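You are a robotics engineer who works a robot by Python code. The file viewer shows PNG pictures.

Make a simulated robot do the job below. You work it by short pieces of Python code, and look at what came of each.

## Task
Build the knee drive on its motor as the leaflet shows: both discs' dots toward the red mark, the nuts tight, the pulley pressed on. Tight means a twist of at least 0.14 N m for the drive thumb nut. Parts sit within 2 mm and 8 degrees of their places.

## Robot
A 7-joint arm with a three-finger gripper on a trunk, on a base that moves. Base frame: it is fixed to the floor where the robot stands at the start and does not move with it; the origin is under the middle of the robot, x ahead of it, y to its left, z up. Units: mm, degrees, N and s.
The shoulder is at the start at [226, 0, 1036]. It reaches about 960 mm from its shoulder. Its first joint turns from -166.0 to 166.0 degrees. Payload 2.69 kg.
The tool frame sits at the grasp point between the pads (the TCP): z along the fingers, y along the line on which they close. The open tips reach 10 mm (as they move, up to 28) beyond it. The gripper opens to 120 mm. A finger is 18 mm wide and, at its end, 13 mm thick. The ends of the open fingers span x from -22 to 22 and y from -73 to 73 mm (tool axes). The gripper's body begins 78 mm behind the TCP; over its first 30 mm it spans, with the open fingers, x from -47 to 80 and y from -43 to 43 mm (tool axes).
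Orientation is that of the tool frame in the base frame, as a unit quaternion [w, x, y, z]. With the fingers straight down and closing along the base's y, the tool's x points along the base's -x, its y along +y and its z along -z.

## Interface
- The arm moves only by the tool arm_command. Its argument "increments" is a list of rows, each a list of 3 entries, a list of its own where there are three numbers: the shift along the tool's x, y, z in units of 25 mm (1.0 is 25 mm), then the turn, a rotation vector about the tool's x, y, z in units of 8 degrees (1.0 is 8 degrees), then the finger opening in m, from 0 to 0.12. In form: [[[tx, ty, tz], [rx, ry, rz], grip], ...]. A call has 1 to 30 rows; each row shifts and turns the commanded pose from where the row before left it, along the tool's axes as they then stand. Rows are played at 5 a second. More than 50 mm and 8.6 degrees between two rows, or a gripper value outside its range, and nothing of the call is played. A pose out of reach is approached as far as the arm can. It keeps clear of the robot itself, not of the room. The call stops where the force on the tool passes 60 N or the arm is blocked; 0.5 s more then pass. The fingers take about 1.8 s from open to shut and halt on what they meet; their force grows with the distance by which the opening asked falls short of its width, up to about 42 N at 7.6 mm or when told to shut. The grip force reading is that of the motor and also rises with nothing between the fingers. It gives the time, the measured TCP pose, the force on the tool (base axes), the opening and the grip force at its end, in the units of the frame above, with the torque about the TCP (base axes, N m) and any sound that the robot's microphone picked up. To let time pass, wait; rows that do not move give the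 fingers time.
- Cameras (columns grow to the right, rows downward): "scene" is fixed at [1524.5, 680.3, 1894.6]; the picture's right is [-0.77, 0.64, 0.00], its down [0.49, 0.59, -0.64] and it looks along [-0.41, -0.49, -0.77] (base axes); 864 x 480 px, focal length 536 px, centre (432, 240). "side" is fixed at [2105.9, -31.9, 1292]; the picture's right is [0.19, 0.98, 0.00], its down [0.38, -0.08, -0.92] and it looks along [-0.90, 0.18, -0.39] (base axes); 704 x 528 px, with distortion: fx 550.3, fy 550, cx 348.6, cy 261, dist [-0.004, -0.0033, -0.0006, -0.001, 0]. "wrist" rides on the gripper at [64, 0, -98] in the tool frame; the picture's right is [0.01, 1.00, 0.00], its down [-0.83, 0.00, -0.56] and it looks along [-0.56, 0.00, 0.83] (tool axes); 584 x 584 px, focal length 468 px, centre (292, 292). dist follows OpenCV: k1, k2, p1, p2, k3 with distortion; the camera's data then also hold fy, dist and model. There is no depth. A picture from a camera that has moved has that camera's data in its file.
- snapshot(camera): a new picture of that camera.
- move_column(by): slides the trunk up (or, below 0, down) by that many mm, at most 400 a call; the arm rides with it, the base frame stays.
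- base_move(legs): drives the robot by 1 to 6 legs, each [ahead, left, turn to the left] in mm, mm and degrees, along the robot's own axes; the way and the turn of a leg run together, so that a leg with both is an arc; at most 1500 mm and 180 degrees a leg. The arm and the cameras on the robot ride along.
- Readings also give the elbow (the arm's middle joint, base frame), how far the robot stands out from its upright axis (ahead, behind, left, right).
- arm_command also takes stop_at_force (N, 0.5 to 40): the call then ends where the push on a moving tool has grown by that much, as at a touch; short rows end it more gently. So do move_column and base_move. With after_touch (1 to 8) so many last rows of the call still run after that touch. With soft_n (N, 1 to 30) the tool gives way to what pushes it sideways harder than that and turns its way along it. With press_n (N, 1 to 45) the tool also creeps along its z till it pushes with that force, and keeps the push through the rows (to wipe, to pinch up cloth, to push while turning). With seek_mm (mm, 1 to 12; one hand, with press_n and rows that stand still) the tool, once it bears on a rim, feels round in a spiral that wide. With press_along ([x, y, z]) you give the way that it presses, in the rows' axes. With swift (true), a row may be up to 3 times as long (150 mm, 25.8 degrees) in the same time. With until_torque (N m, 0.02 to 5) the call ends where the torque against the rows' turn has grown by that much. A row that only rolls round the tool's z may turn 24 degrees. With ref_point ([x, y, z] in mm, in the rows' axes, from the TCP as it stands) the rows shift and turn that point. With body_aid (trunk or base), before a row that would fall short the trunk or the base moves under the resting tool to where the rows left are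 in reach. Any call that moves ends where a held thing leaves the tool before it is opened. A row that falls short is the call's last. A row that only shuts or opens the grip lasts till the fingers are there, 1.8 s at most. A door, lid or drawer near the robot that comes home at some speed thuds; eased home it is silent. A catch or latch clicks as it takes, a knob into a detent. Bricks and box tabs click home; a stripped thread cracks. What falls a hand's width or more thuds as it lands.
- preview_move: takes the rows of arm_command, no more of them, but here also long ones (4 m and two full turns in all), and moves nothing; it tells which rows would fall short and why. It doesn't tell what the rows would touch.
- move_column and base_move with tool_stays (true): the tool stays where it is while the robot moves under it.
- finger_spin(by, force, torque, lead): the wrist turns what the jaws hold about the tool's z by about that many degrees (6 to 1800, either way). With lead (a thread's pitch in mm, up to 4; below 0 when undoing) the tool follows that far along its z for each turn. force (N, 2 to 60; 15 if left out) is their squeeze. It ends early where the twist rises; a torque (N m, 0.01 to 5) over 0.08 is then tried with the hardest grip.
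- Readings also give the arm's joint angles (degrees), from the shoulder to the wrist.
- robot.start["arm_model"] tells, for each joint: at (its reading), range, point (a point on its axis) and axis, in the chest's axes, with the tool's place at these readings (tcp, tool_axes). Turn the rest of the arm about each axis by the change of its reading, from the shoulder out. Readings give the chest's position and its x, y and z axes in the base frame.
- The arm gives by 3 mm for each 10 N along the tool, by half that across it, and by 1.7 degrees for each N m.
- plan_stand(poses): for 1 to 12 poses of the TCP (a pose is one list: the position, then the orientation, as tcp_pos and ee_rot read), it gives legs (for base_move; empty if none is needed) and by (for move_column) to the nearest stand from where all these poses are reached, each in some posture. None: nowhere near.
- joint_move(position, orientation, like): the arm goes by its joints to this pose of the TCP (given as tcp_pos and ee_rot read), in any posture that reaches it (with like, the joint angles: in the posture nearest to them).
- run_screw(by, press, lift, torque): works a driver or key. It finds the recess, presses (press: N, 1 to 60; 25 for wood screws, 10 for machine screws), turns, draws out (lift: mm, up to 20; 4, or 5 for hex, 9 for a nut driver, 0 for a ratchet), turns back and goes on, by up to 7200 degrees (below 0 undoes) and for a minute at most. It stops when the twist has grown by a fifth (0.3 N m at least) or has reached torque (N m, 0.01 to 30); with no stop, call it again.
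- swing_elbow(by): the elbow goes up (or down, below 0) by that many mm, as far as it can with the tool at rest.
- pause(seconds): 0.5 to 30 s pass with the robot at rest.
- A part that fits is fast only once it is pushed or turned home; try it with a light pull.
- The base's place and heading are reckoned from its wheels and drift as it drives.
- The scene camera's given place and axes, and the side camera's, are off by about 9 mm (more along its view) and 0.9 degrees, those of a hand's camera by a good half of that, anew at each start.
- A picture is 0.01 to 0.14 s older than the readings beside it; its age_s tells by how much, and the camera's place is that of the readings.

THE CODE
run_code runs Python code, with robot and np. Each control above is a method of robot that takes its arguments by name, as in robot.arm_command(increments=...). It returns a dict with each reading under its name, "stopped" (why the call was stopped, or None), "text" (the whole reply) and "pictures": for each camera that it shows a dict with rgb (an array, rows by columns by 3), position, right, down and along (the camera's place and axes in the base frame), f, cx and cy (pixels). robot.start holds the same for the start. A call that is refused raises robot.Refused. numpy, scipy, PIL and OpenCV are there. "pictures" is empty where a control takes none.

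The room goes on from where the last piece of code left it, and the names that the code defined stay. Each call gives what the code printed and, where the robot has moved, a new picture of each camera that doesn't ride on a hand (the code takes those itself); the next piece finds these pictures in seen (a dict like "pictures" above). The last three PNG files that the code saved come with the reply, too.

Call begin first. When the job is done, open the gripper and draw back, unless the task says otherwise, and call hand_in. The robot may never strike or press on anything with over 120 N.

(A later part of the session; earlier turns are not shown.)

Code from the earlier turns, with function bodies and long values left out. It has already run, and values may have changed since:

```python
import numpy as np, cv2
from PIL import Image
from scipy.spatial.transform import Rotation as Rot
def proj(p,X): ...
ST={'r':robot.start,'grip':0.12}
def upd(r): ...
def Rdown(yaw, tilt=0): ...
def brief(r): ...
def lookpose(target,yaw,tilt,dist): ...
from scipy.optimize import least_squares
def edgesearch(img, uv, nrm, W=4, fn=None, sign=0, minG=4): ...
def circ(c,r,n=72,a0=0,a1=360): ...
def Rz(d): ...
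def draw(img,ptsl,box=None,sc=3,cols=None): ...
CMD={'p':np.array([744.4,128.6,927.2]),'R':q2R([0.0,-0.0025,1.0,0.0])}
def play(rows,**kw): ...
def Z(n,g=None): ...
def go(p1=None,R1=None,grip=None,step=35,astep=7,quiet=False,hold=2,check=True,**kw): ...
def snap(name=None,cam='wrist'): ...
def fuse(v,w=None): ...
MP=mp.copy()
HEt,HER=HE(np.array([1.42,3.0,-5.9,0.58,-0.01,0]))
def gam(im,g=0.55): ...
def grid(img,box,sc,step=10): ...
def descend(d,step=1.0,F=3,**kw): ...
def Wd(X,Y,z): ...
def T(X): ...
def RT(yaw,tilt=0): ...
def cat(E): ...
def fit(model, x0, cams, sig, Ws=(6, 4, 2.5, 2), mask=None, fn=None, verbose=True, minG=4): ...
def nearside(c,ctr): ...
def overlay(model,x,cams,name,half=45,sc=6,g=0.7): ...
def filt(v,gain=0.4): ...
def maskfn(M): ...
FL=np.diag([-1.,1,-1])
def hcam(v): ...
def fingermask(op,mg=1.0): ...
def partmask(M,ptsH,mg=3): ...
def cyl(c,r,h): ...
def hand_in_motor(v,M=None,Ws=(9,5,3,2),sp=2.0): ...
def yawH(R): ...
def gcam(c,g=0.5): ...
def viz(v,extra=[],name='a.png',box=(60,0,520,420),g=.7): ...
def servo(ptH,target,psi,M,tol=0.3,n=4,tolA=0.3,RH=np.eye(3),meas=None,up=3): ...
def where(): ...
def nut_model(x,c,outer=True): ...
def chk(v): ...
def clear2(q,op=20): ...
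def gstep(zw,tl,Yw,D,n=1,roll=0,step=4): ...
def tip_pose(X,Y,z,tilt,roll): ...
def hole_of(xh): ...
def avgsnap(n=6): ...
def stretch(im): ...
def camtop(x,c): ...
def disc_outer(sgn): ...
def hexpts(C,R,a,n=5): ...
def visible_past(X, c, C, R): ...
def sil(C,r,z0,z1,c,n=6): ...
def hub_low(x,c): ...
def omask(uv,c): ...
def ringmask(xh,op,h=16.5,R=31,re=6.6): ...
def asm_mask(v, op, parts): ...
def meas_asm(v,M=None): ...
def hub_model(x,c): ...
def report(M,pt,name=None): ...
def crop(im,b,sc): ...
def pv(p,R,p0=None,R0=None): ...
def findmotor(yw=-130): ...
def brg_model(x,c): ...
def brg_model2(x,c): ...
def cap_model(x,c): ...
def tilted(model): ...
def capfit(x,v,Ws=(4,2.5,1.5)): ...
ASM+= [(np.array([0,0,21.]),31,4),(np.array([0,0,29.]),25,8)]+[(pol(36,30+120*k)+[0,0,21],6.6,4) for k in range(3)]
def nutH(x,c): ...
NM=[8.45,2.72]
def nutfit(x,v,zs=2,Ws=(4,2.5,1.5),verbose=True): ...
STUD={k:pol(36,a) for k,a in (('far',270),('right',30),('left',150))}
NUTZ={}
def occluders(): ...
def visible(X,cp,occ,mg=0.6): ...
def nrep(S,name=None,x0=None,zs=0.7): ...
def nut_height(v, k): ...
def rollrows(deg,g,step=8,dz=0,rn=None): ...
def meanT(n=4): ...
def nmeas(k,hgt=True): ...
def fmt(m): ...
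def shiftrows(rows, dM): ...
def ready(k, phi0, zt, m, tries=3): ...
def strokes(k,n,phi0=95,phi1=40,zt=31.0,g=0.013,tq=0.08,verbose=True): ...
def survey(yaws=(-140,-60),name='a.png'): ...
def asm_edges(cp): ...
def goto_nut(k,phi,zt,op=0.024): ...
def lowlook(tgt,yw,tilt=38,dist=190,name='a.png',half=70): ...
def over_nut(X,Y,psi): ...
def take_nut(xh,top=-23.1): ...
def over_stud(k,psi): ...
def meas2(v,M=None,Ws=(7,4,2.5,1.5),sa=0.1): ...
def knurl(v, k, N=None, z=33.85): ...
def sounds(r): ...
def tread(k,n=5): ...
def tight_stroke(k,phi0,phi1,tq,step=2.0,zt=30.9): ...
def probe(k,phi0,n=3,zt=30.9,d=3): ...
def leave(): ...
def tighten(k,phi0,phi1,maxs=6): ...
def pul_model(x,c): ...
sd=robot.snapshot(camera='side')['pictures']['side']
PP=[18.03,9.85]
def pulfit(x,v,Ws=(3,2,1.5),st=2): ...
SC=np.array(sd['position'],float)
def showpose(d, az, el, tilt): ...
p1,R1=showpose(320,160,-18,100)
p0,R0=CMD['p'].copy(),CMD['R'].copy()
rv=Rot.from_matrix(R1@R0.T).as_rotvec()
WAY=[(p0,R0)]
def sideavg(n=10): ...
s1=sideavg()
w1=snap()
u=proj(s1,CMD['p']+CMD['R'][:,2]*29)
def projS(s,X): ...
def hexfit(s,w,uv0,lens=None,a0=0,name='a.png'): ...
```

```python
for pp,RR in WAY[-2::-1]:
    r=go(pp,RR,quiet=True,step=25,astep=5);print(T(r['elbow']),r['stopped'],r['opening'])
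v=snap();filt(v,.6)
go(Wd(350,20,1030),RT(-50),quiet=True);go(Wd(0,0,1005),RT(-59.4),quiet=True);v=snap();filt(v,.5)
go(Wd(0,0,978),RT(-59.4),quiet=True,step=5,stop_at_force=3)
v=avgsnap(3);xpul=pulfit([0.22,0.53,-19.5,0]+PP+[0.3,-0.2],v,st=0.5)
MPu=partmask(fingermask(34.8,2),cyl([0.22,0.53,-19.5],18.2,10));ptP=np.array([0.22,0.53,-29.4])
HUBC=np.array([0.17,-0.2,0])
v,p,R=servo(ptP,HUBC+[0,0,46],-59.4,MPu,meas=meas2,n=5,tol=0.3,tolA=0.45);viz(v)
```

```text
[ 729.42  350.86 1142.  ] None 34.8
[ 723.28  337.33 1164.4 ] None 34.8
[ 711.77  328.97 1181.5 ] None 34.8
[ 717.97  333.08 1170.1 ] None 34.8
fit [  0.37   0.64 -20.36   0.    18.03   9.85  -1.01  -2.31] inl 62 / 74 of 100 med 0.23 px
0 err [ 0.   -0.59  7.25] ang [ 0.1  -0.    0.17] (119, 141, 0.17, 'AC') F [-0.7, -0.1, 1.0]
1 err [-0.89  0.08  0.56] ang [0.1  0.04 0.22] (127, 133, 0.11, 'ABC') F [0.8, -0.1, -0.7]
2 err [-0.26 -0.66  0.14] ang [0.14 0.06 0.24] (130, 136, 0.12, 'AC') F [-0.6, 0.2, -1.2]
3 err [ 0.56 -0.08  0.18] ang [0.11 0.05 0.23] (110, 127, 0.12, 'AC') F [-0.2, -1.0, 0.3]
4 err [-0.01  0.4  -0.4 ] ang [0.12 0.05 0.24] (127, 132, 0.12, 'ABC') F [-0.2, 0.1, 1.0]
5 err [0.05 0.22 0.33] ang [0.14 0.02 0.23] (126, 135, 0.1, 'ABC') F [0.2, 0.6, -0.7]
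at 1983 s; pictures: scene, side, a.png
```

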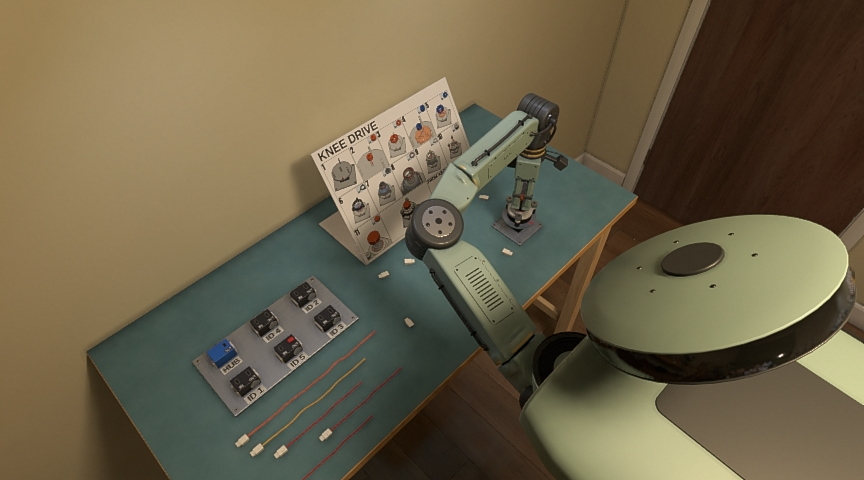

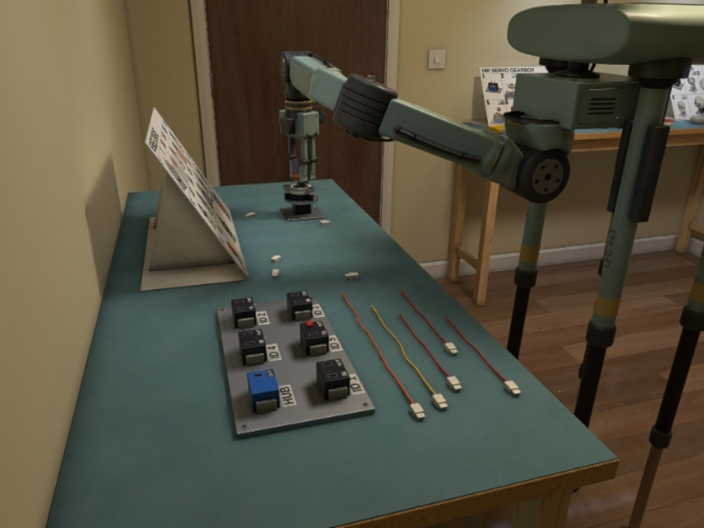

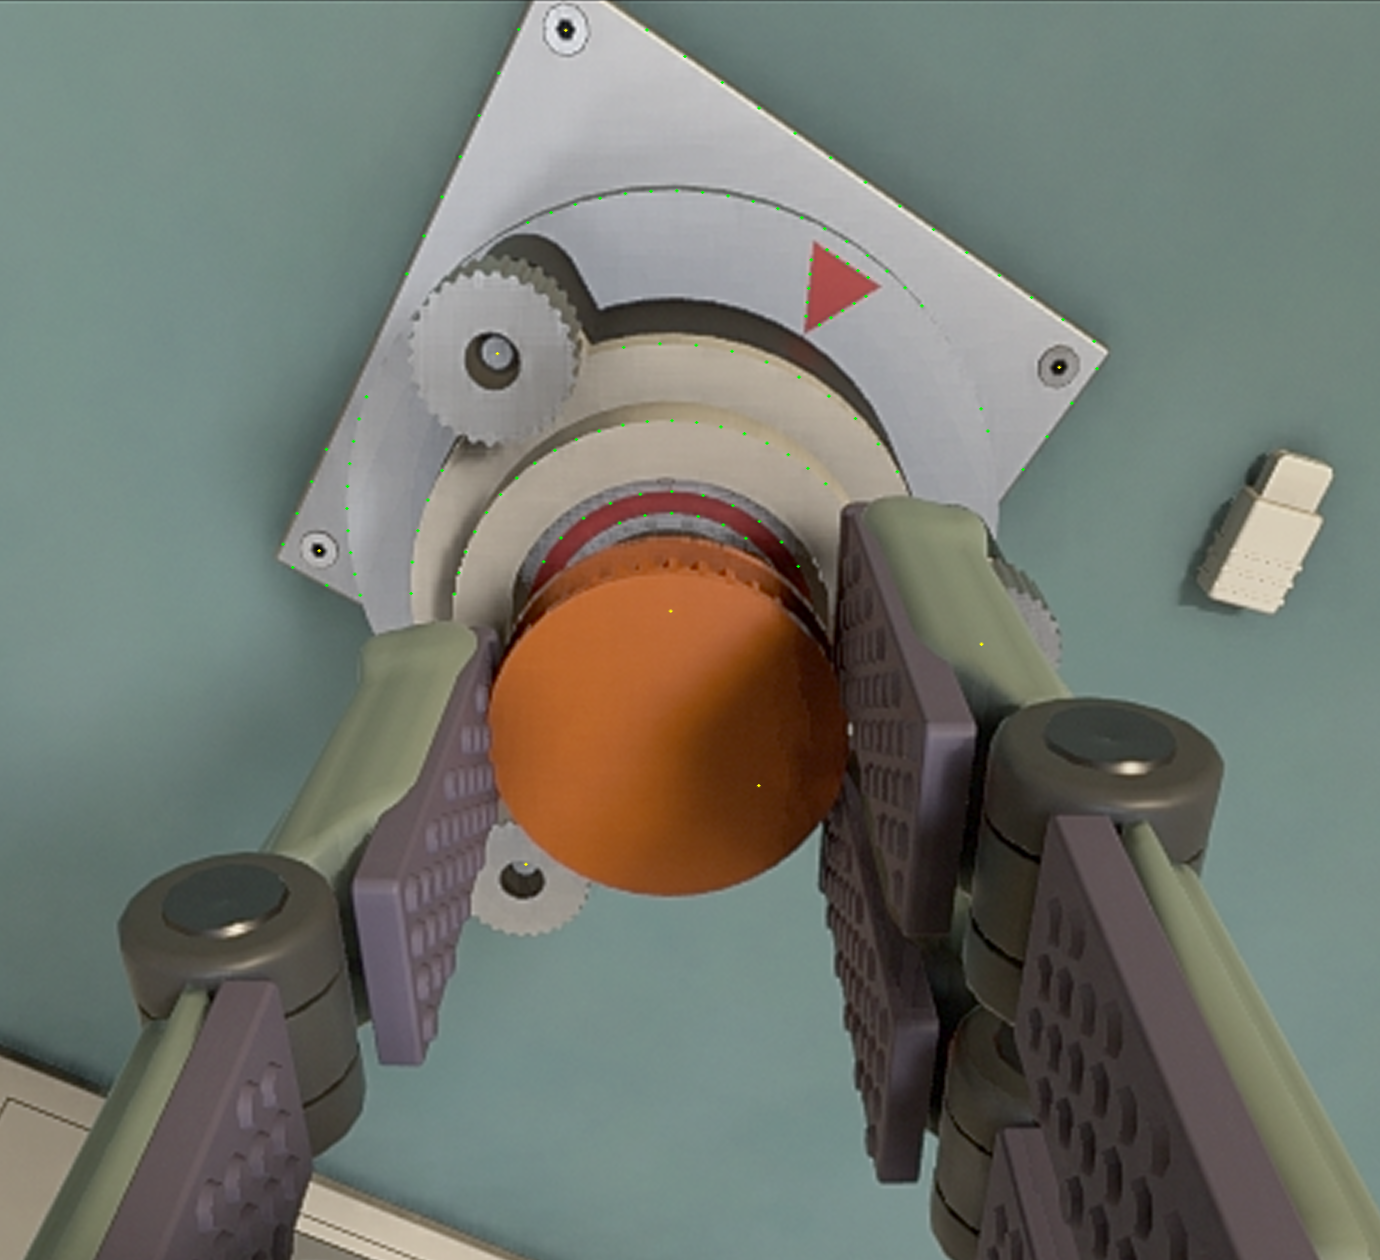

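```python
def pul_sil(x,c):
    cx,cy,z,a,Rp,h=x;C=np.array([cx,cy,z]);b=nearside(c,C)
    return cat([circ(C,Rp,60,b+85,b+275),circ(C-[0,0,h],Rp,24,b-50,b+50)])
def pulsil(v,x0=(0.22,0.53,-19.5)):
    return fit(pul_sil,list(x0)+[0]+PP,[hcam(v)],[1,1,0.01,0,0,0.7],Ws=(3,2,1.5),mask=maskfn(fingermask(v['r']['opening'])),fn=lambda I:200*(I[...,0]-I[...,2])/(I.sum(-1)+30),minG=3)
v=avgsnap(3);pulsil(w1);pulsil(v)
r=descend(6.5,0.5,4);brief(r)
def prep(name=None):
    v=snap();p,R,x,q=meas2(v,MPu);b=p+R@ptP;r=ST['r'];print('bottom',b-HUBC,'psi %.1f'%yawH(R),'tilt',np.degrees(R[:2,2]),q,'F',r['force'],'T',r['torque'],r['stopped'] and r['stopped'][:30],sounds(r));pulsil(v)
    if name: viz(v,name=name)
    return b,v
b,v=prep('a.png')
```

```text
fit [  0.56   0.93 -19.5    0.    18.03  10.11] inl 57 / 63 of 84 med 0.30 px
fit [  0.03   0.52 -19.5    0.    18.03  10.06] inl 58 / 63 of 84 med 0.21 px
t 1986.0 p [743.7, 137.6, 962.6] yaw -56.6 z [0.0, 0.004, -1.0] F [-0.1, 0.3, -0.7] T [-0.02, -0.01, 0.0] open 34.8 gf 25.3 stop None
    ["joints allow a turn about the tool's z of: [290.0, -60.0]"]
bottom [ 0.17  0.18 39.85] psi -59.2 tilt [ 0.04 -0.13] (114, 122, 0.1, 'ABC') F [-0.1, 0.3, -0.7] T [-0.02, -0.01, 0.0] None []
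fit [  0.05   0.39 -19.5    0.    18.03   8.7 ] inl 57 / 63 of 84 med 0.15 px
at 1986 s; pictures: scene, side, a.png
```

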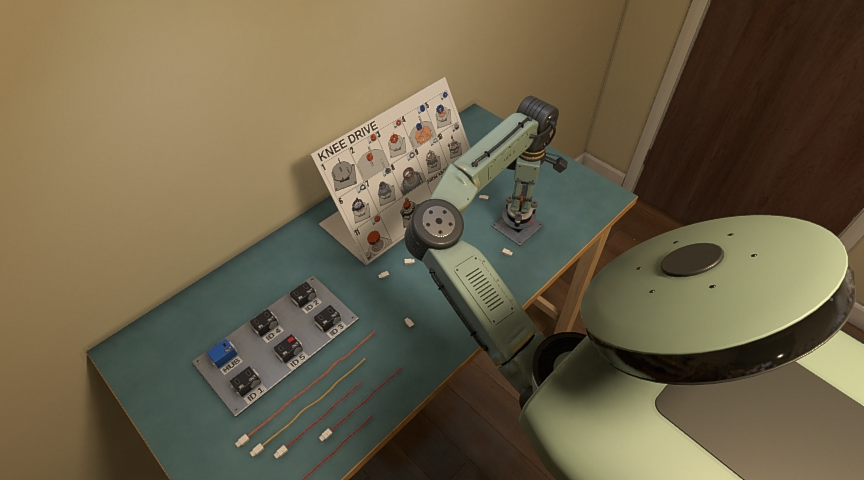

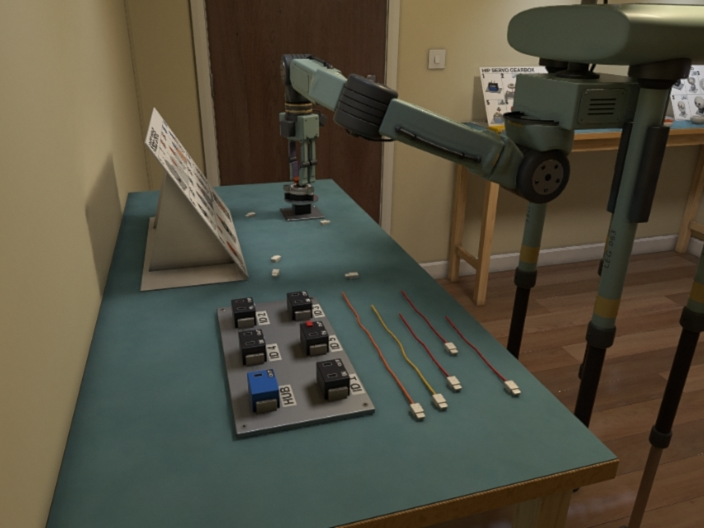

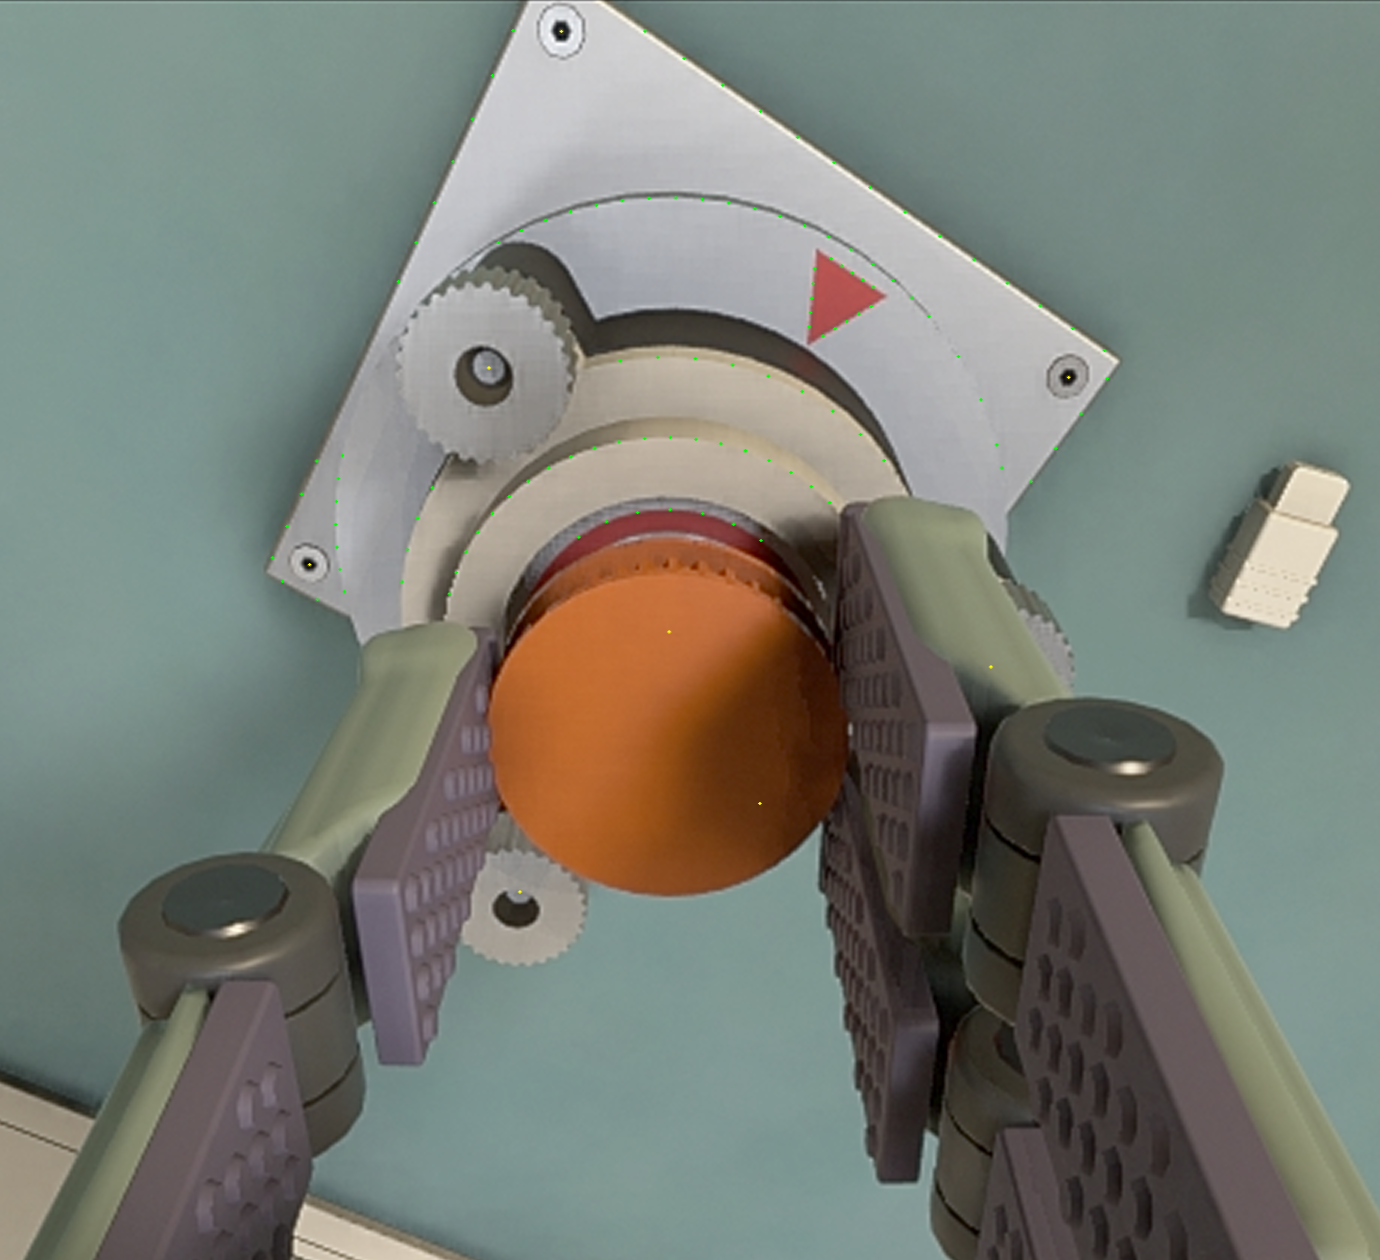

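```python
r=descend(7,0.5,6);brief(r);b,v=prep('a.png')
```

```text
t 1989.0 p [745.3, 137.0, 957.9] yaw -56.6 z [0.0, 0.0, -1.0] F [-0.2, -0.5, 4.1] T [-0.04, 0.01, -0.01] open 34.8 gf 25.5 stop None
    ["joints allow a turn about the tool's z of: [290.0, -60.0]", 'heard: snap']
bottom [-0.21 -0.13 34.97] psi -59.2 tilt [0.12 0.  ] (108, 113, 0.11, 'ABC') F [-0.2, -0.5, 4.1] T [-0.04, 0.01, -0.01] None ['heard: snap']
fit [  0.06   0.48 -19.5    0.    18.03  12.03] inl 55 / 63 of 84 med 0.15 px
at 1989 s; pictures: scene, side, a.png
```

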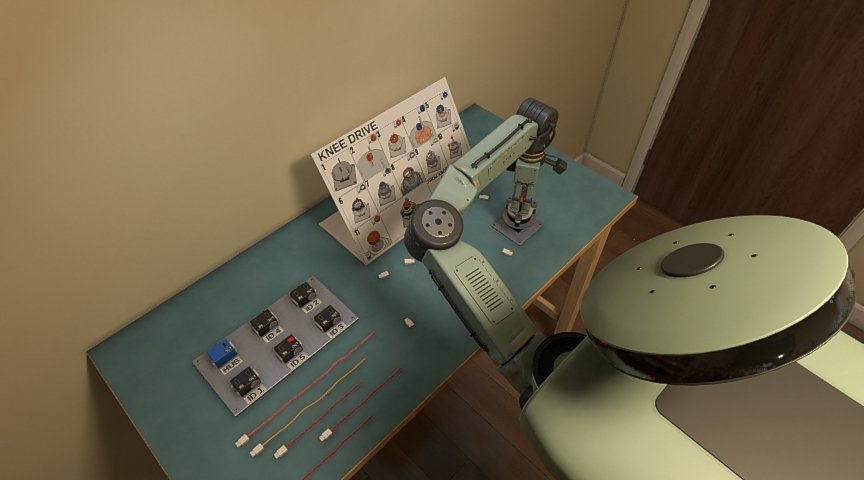

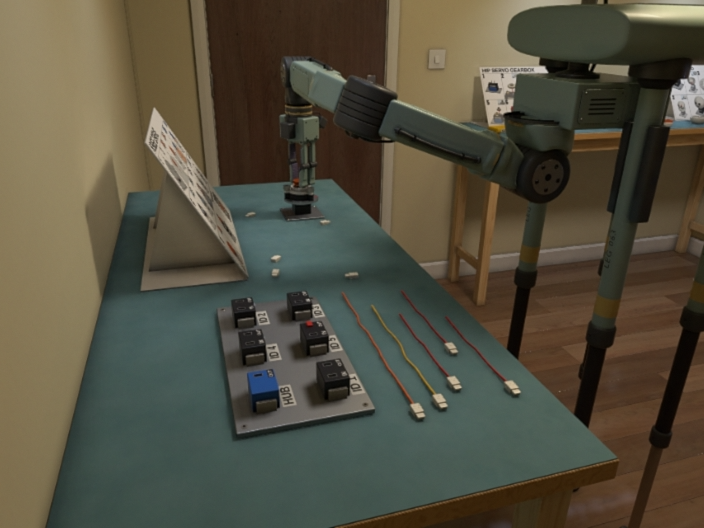

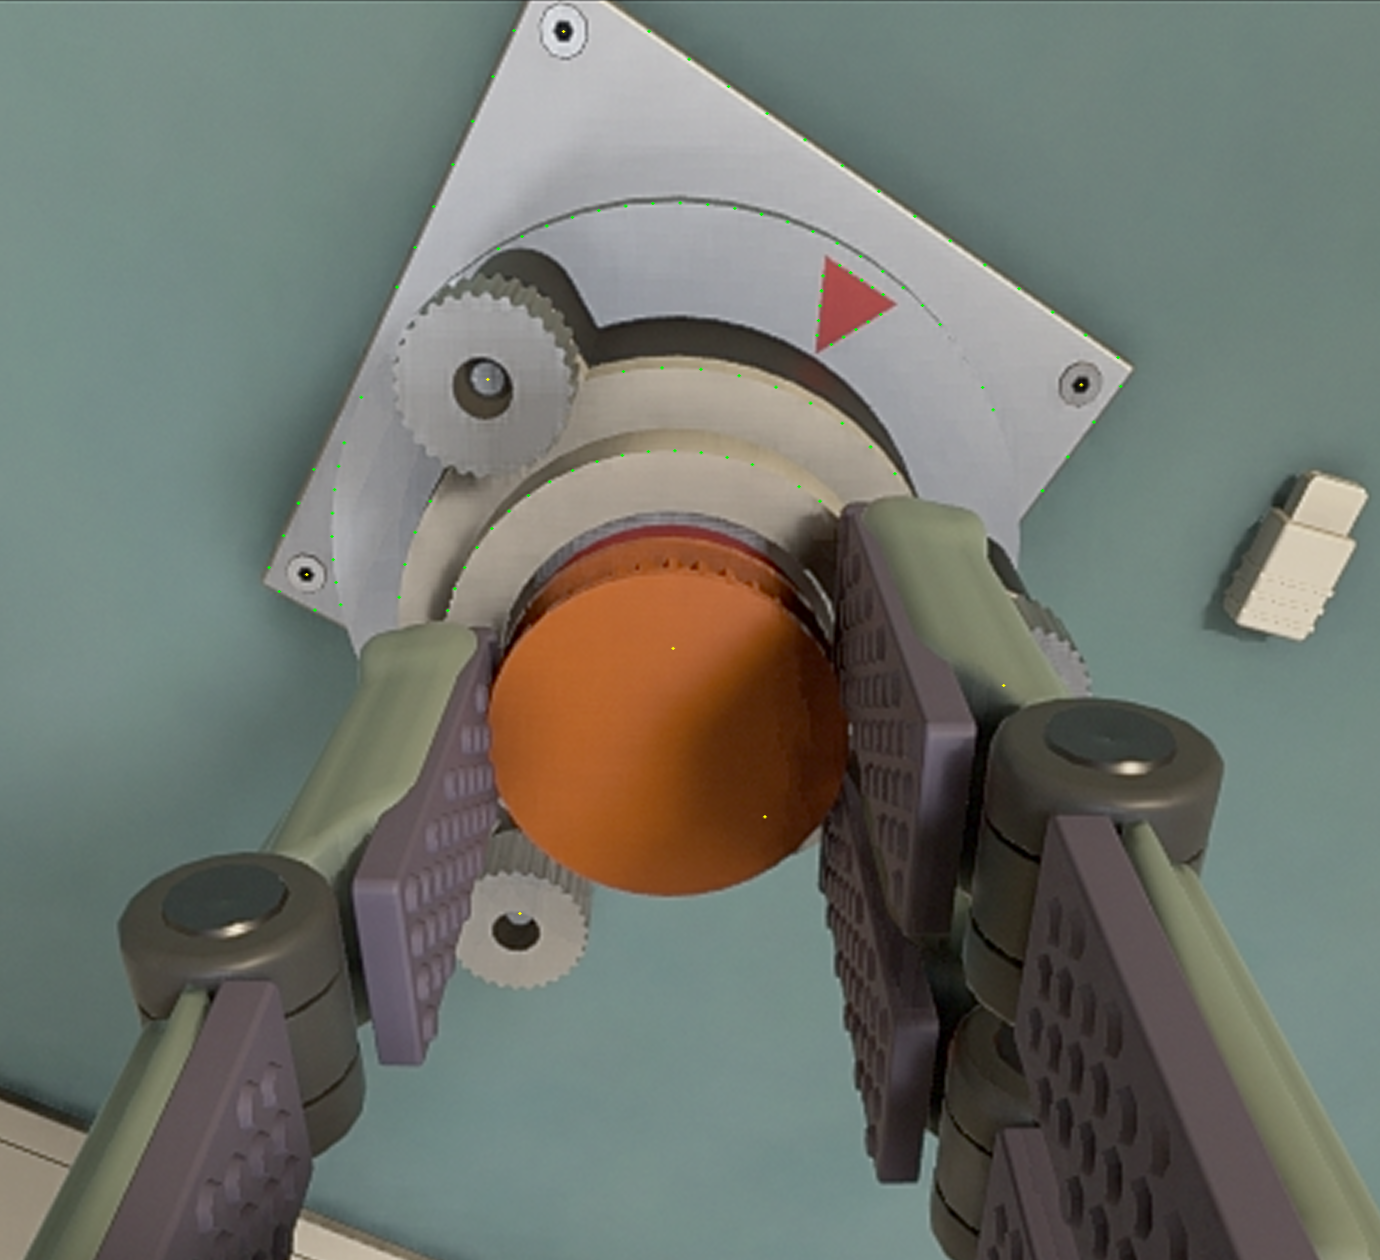

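```python
r=descend(4,0.5,9);brief(r);b,v=prep()
r=play([[[0,0,-0.4/25],[0,0,0],ST['grip']]]*10,stop_at_force=3);brief(r);b,v=prep('a.png')
```

```text
t 1990.8 p [745.3, 137.1, 957.8] yaw -56.6 z [-0.002, 0.001, -1.0] F [0.4, -0.8, 12.1] T [-0.03, -0.04, 0.02] open 34.8 gf 24.9 stop None
    ["joints allow a turn about the tool's z of: [290.0, -60.0]"]
bottom [-0.23 -0.15 34.89] psi -59.2 tilt [0.17 0.06] (109, 116, 0.11, 'ABC') F [0.4, -0.8, 12.1] T [-0.03, -0.04, 0.02] None []
fit [  0.07   0.46 -19.5    0.    18.03  12.05] inl 55 / 63 of 84 med 0.14 px
t 1993.1 p [745.3, 137.0, 957.9] yaw -56.6 z [-0.001, 0.003, -1.0] F [-1.1, -1.2, 4.8] T [-0.01, 0.0, -0.04] open 34.8 gf 25.1 stop None
    ["joints allow a turn about the tool's z of: [290.0, -60.0]"]
bottom [-0.21 -0.11 34.94] psi -59.2 tilt [ 0.14 -0.01] (108, 115, 0.12, 'ABC') F [-1.1, -1.2, 4.8] T [-0.01, 0.0, -0.04] None []
fit [  0.07   0.46 -19.5    0.    18.03  12.03] inl 54 / 63 of 84 med 0.15 px
at 1993 s; pictures: scene, side, a.png
```

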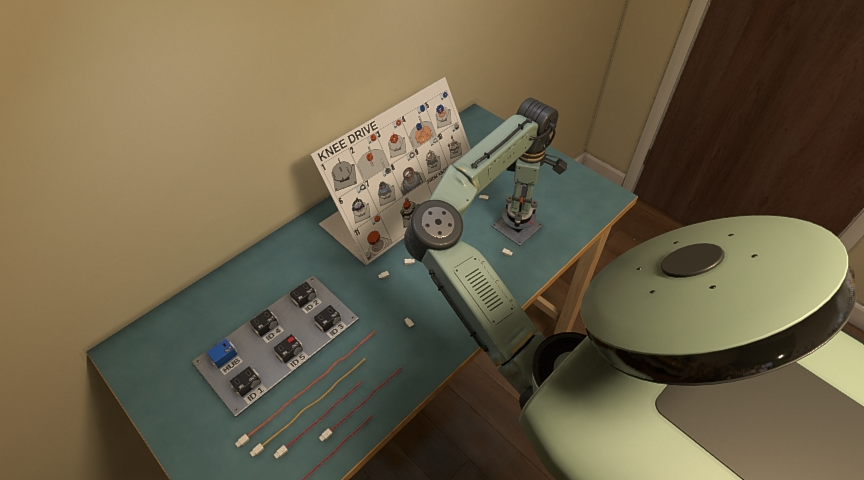

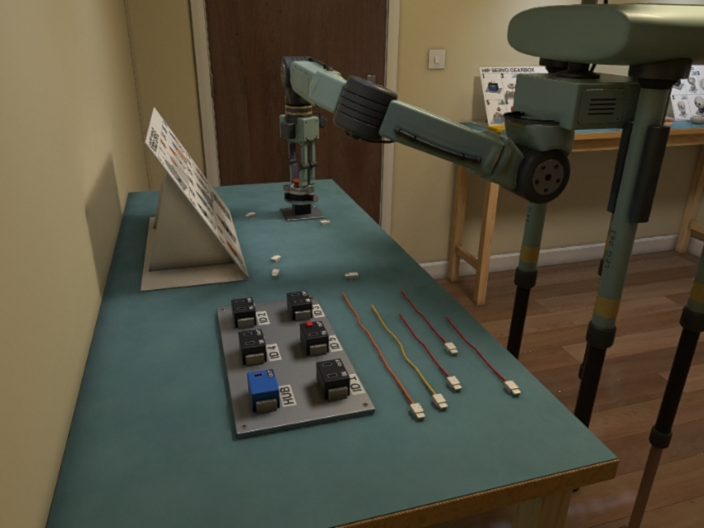

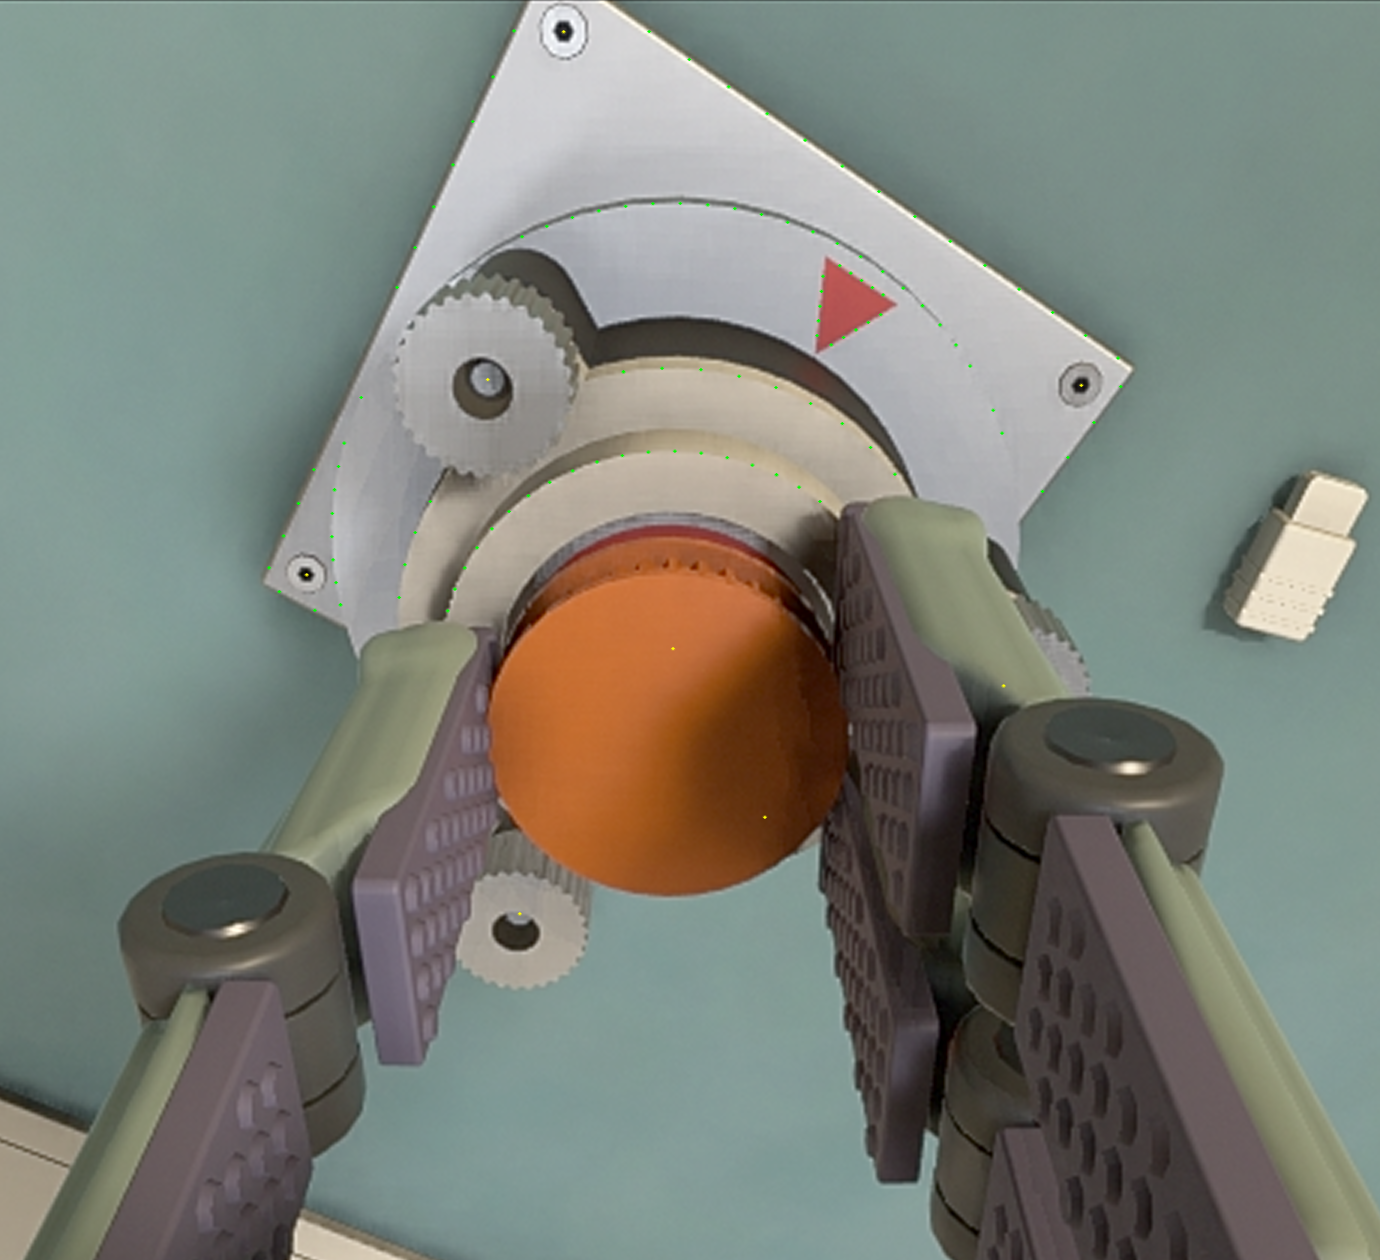

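```python
up=0
for i in range(7):
    r=play([[[0,0,-0.5/25],[0,0,0],ST['grip']]]*2+Z(3,ST['grip']));up+=1
    v=snap();p,R,x,q=meas2(v,MPu);b=p+R@ptP;Fz=r['mean force'][2];print(up,'z %.2f'%b[2],'Fz',Fz,sounds(r))
    if Fz<-2.3 or b[2]>36.8: break
viz(v)
```

```text
1 z 34.99 Fz 2.24 []
2 z 34.97 Fz 0.92 []
3 z 35.04 Fz 0.14 []
4 z 36.10 Fz -2.03 []
5 z 36.13 Fz -2.78 []
at 1999 s; pictures: scene, side, a.png
```

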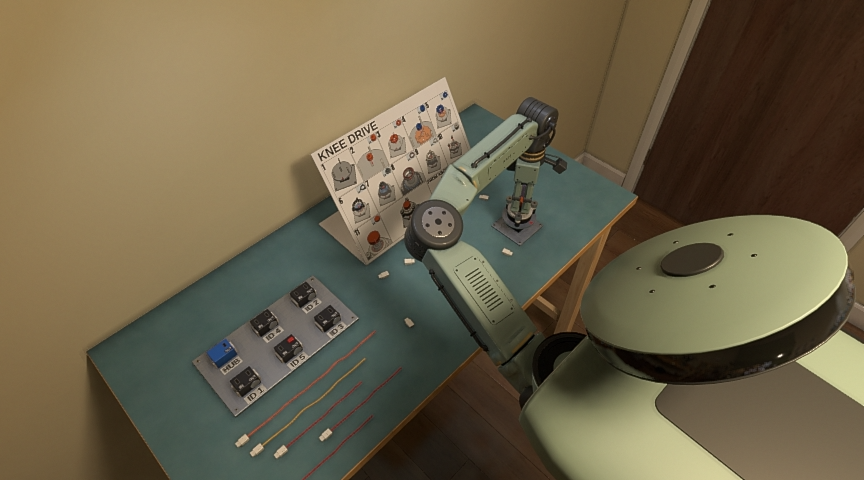

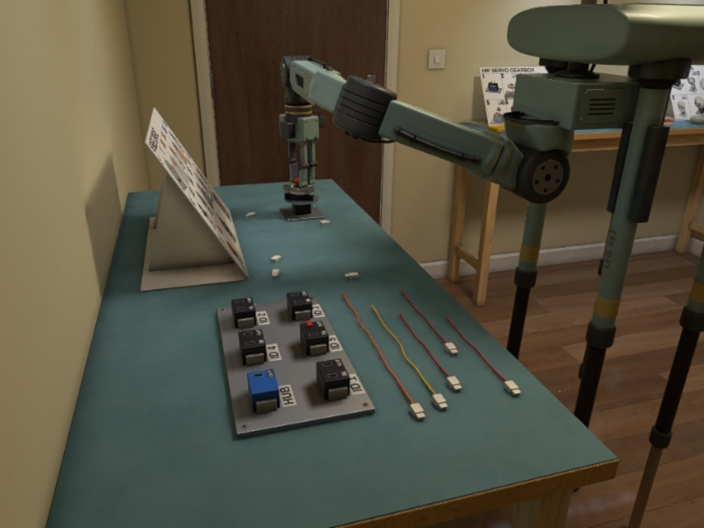

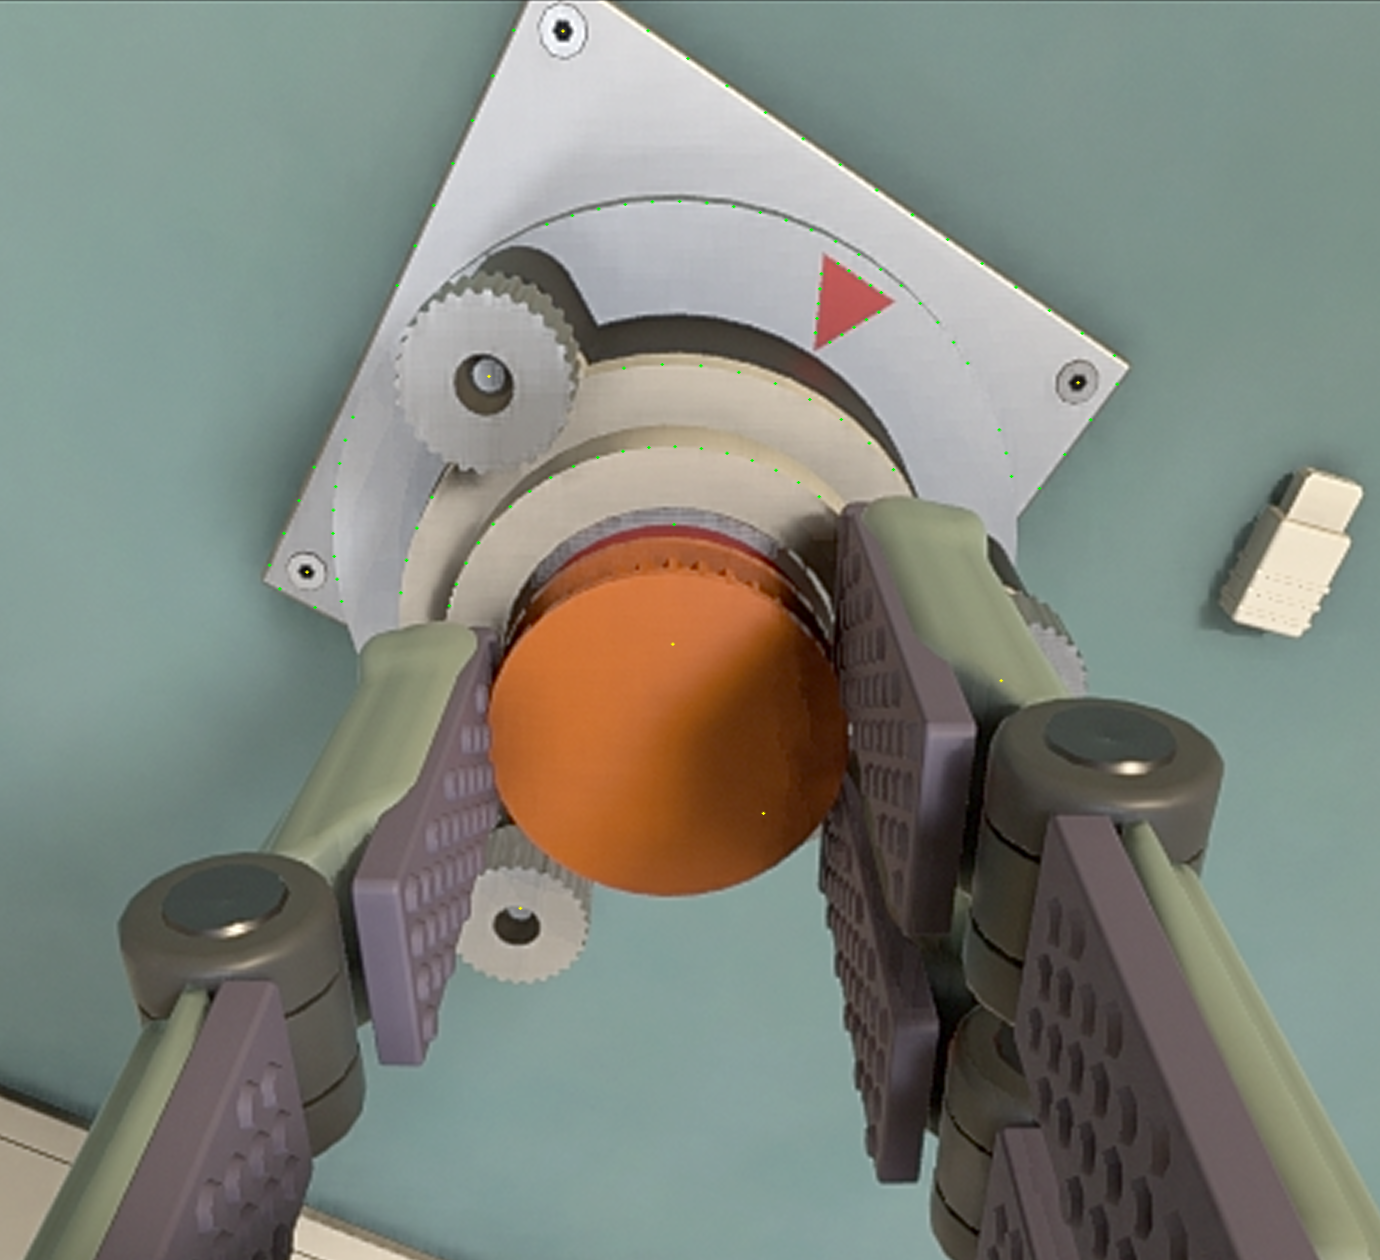

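```python
for i in range(7):
    r=play([[[0,0,0.5/25],[0,0,0],ST['grip']]]*2+Z(3,ST['grip']));Fz=r['mean force'][2];print(Fz,sounds(r))
    if Fz>3.5: break
r=play([[[0,0,-0.5/25],[0,0,0],ST['grip']]]*4+Z(3,ST['grip']));print(r['mean force']);b,v=prep()
r=play([[[0,0,0],[0,0,0],g] for g in (0.032,0.036,0.040,0.044)]+Z(4,0.044));brief(r)
r=go(CMD['p']+[0,0,14],step=2,check=False,stop_at_force=4,quiet=True);r=go(CMD['p']+[0,0,20],step=5,check=False,stop_at_force=4)
ST['occ']=[(np.array([0.1,-.2,45.]),18.2,10)]
vs=[];cs=[]
for yw in (-60,-180,-300):
    go(Wd(0,0,995),RT(yw),grip=0.10,quiet=True,hold=6 if ST['grip']<0.09 else 2);v=avgsnap(3);vs.append(v)
    ex=[(STUD[k]+[0,0,z],8.9,12) for k,z in NUTZ.items()]+ST['occ']
    p,R,x,q=hand_in_motor(v,asm_mask(v,100,ASM+ex));cs.append(v['c']);print(q)
gc=[gcam(c,0.7) for c in cs]
def pul_top(x,c): return circ(np.array(x[:3]),x[4],80)
xp=fit(tilted(pul_top),[0,0,45,0,18.03,0,0],gc,[2,2,2,0,0,2,2],minG=3,Ws=(3,2,1.5))
def collar(x,c): C=np.array(x[:3]);b=nearside(c,C);return circ(C,24.98,60,b-110,b+110)
fit(tilted(collar),[0,0,29.8,0,0,0],gc,[2,2,2,0,1,1],minG=3,Ws=(3,2,1.5))
def redarc(x,c): C=np.array(x[:3]);b=nearside(c,C);return circ(C,16.66,30,b-35,b+35)
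fit(redarc,[0.17,-0.19,27.8,0],gc,[.3,.3,2,0],minG=3,Ws=(2,1.5))
for k,z in NUTZ.items(): print(k,fit(nut_model,list(STUD[k][:2])+[z,0]+NM,gc,[.5,.5,3,0,0,0],Ws=(3,2,1.5),minG=2.5,verbose=False)[:3]-STUD[k],[round(knurl(v,k,30,33.6),1) for v in vs])
overlay(tilted(pul_top),xp,cs,'a.png',half=130,sc=2)
```

```text
-2.67 []
-0.46 []
0.04 []
2.59 []
4.8 []
[0.21, -0.31, 2.49]
bottom [-0.23 -0.19 35.01] psi -59.2 tilt [ 0.09 -0.08] (109, 112, 0.11, 'ABC') F [0.5, -0.9, 2.6] T [-0.02, 0.02, 0.04] None []
fit [  0.08   0.44 -19.5    0.    18.03  12.04] inl 54 / 63 of 84 med 0.15 px
t 2007.8 p [744.5, 137.5, 957.8] yaw -56.6 z [0.001, 0.002, -1.0] F [0.8, -0.3, -0.2] T [-0.02, -0.03, -0.01] open 44.1 gf 0.1 stop None
    ['mean force: [-0.16, -0.05, 0.32]', "joints allow a turn about the tool's z of: [290.0, -60.0]"]
t 2011.2 p [745.1, 135.9, 990.5] yaw -56.6 z [0.001, 0.002, -1.0] F [-1.0, -0.2, 0.4] T [0.01, 0.01, -0.02] open 44.1 gf 0.0 stop None
    ['mean force: [0.09, -0.05, 0.68]', "joints allow a turn about the tool's z of: [290.0, -60.0]"]
(78, 82, 'AC')
(88, 91, 'CD')
(83, 86, 'AD')
fit [ 0.   -0.31 44.85  0.   18.03 -0.16  0.05] inl 222 / 238 of 240 med 0.20 px
fit [ 0.19 -0.23 29.85  0.   -0.41  0.45] inl 175 / 176 of 180 med 0.12 px
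fit [ 0.21  0.02 28.48  0.  ] inl 90 / 90 of 90 med 0.27 px
far [-0.01  0.06 33.81] [np.float64(8.3), np.float64(8.5), np.float64(8.2)]
right [ 0.01  0.05 33.75] [np.float64(0.3), np.float64(1.1), np.float64(11.7)]
left [-0.01  0.09 33.76] [np.float64(5.6), np.float64(5.9), np.float64(6.4)]
at 2021 s; pictures: scene, side, a.png
```

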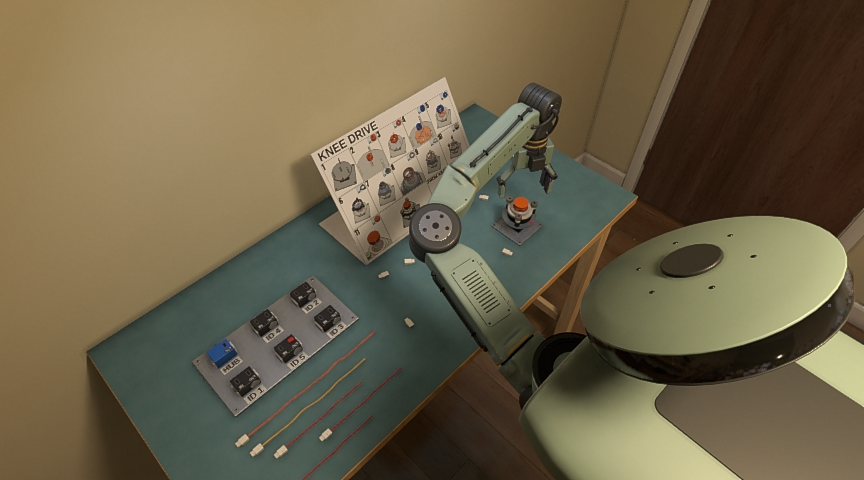

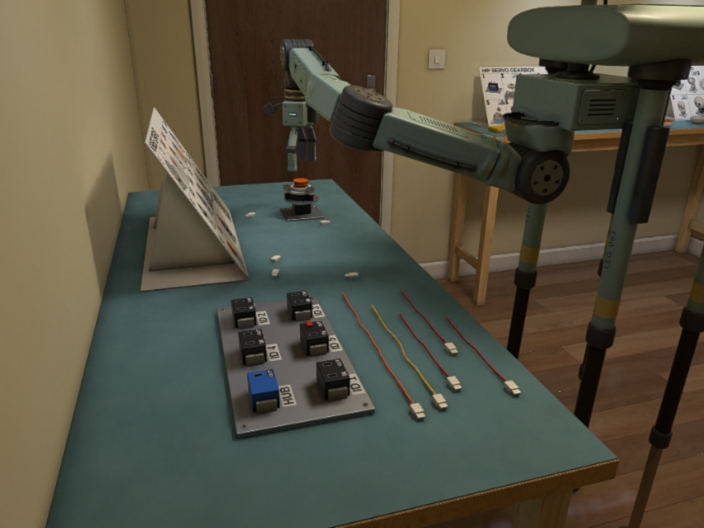

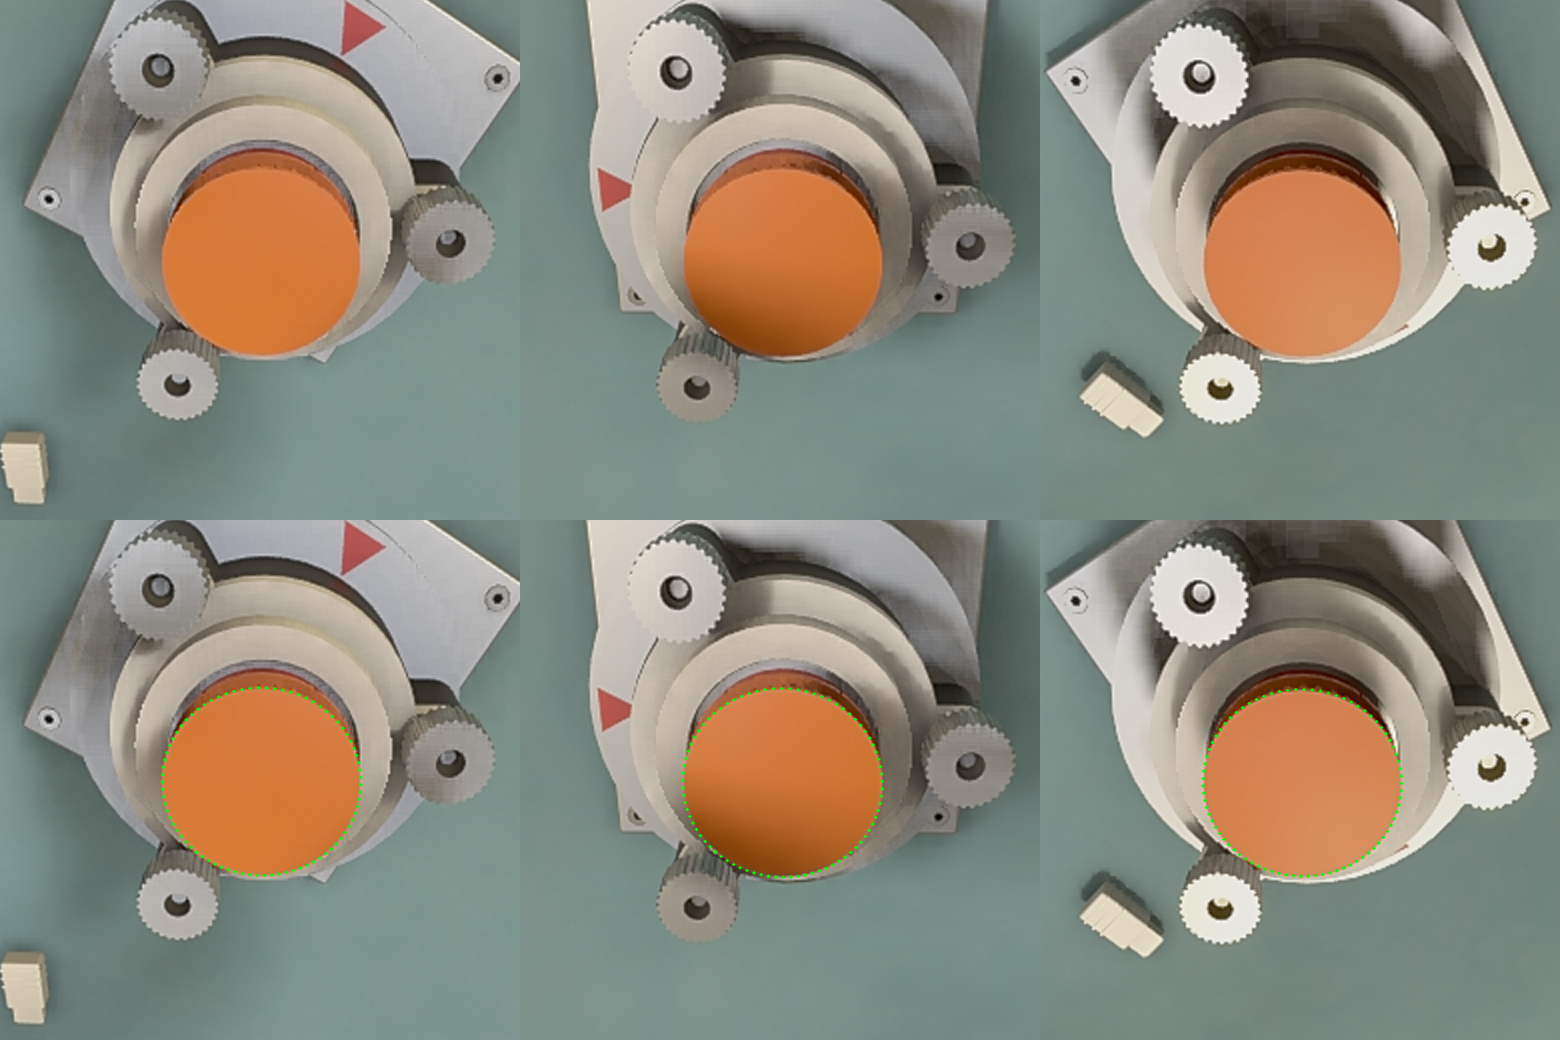

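```python
go(Wd(0,30,1005),RT(-195),quiet=True);go(Wd(0,60,1005),RT(-90),quiet=True)
p_,R_=lookpose(Wd(0,10,MP[2]+24),-90+MP[3],35,200)
go(p_+[0,0,50],R_,quiet=True);go(p_,R_,quiet=True,step=10,stop_at_force=5);v=avgsnap(5);vfin=v
Image.fromarray(np.rot90(draw(gam(v['rgb'],.7),[],(160,170,424,400),5),2)).save('a.png')
go(p_+[0,20,70],R_,quiet=True);go(Wd(170,120,1060),RT(-90),grip=0.11,quiet=True,hold=4);brief(ST['r'])
r=upd(robot.pause(seconds=3));print(sounds(r))
s0=robot.start['pictures'];s1_={k:robot.snapshot(camera=k)['pictures'][k] for k in ('scene','side')}
Image.fromarray(np.vstack([s0['scene']['rgb'],s1_['scene']['rgb']])).resize((1296,1440)).save('b.png')
Image.fromarray(np.hstack([s0['side']['rgb'],s1_['side']['rgb']])).save('c.png')
```

```text
t 2035.7 p [909.4, 263.8, 1060.1] yaw -87.6 z [-0.004, 0.001, -1.0] F [0.9, -0.4, 0.4] T [-0.02, 0.02, 0.0] open 109.5 gf 0.0 stop None
    ['mean force: [0.43, 0.32, 0.21]', "joints allow a turn about the tool's z of: [280.0, -80.0]"]
[]
at 2039 s; pictures: scene, side, a.png, b.png, c.png
```

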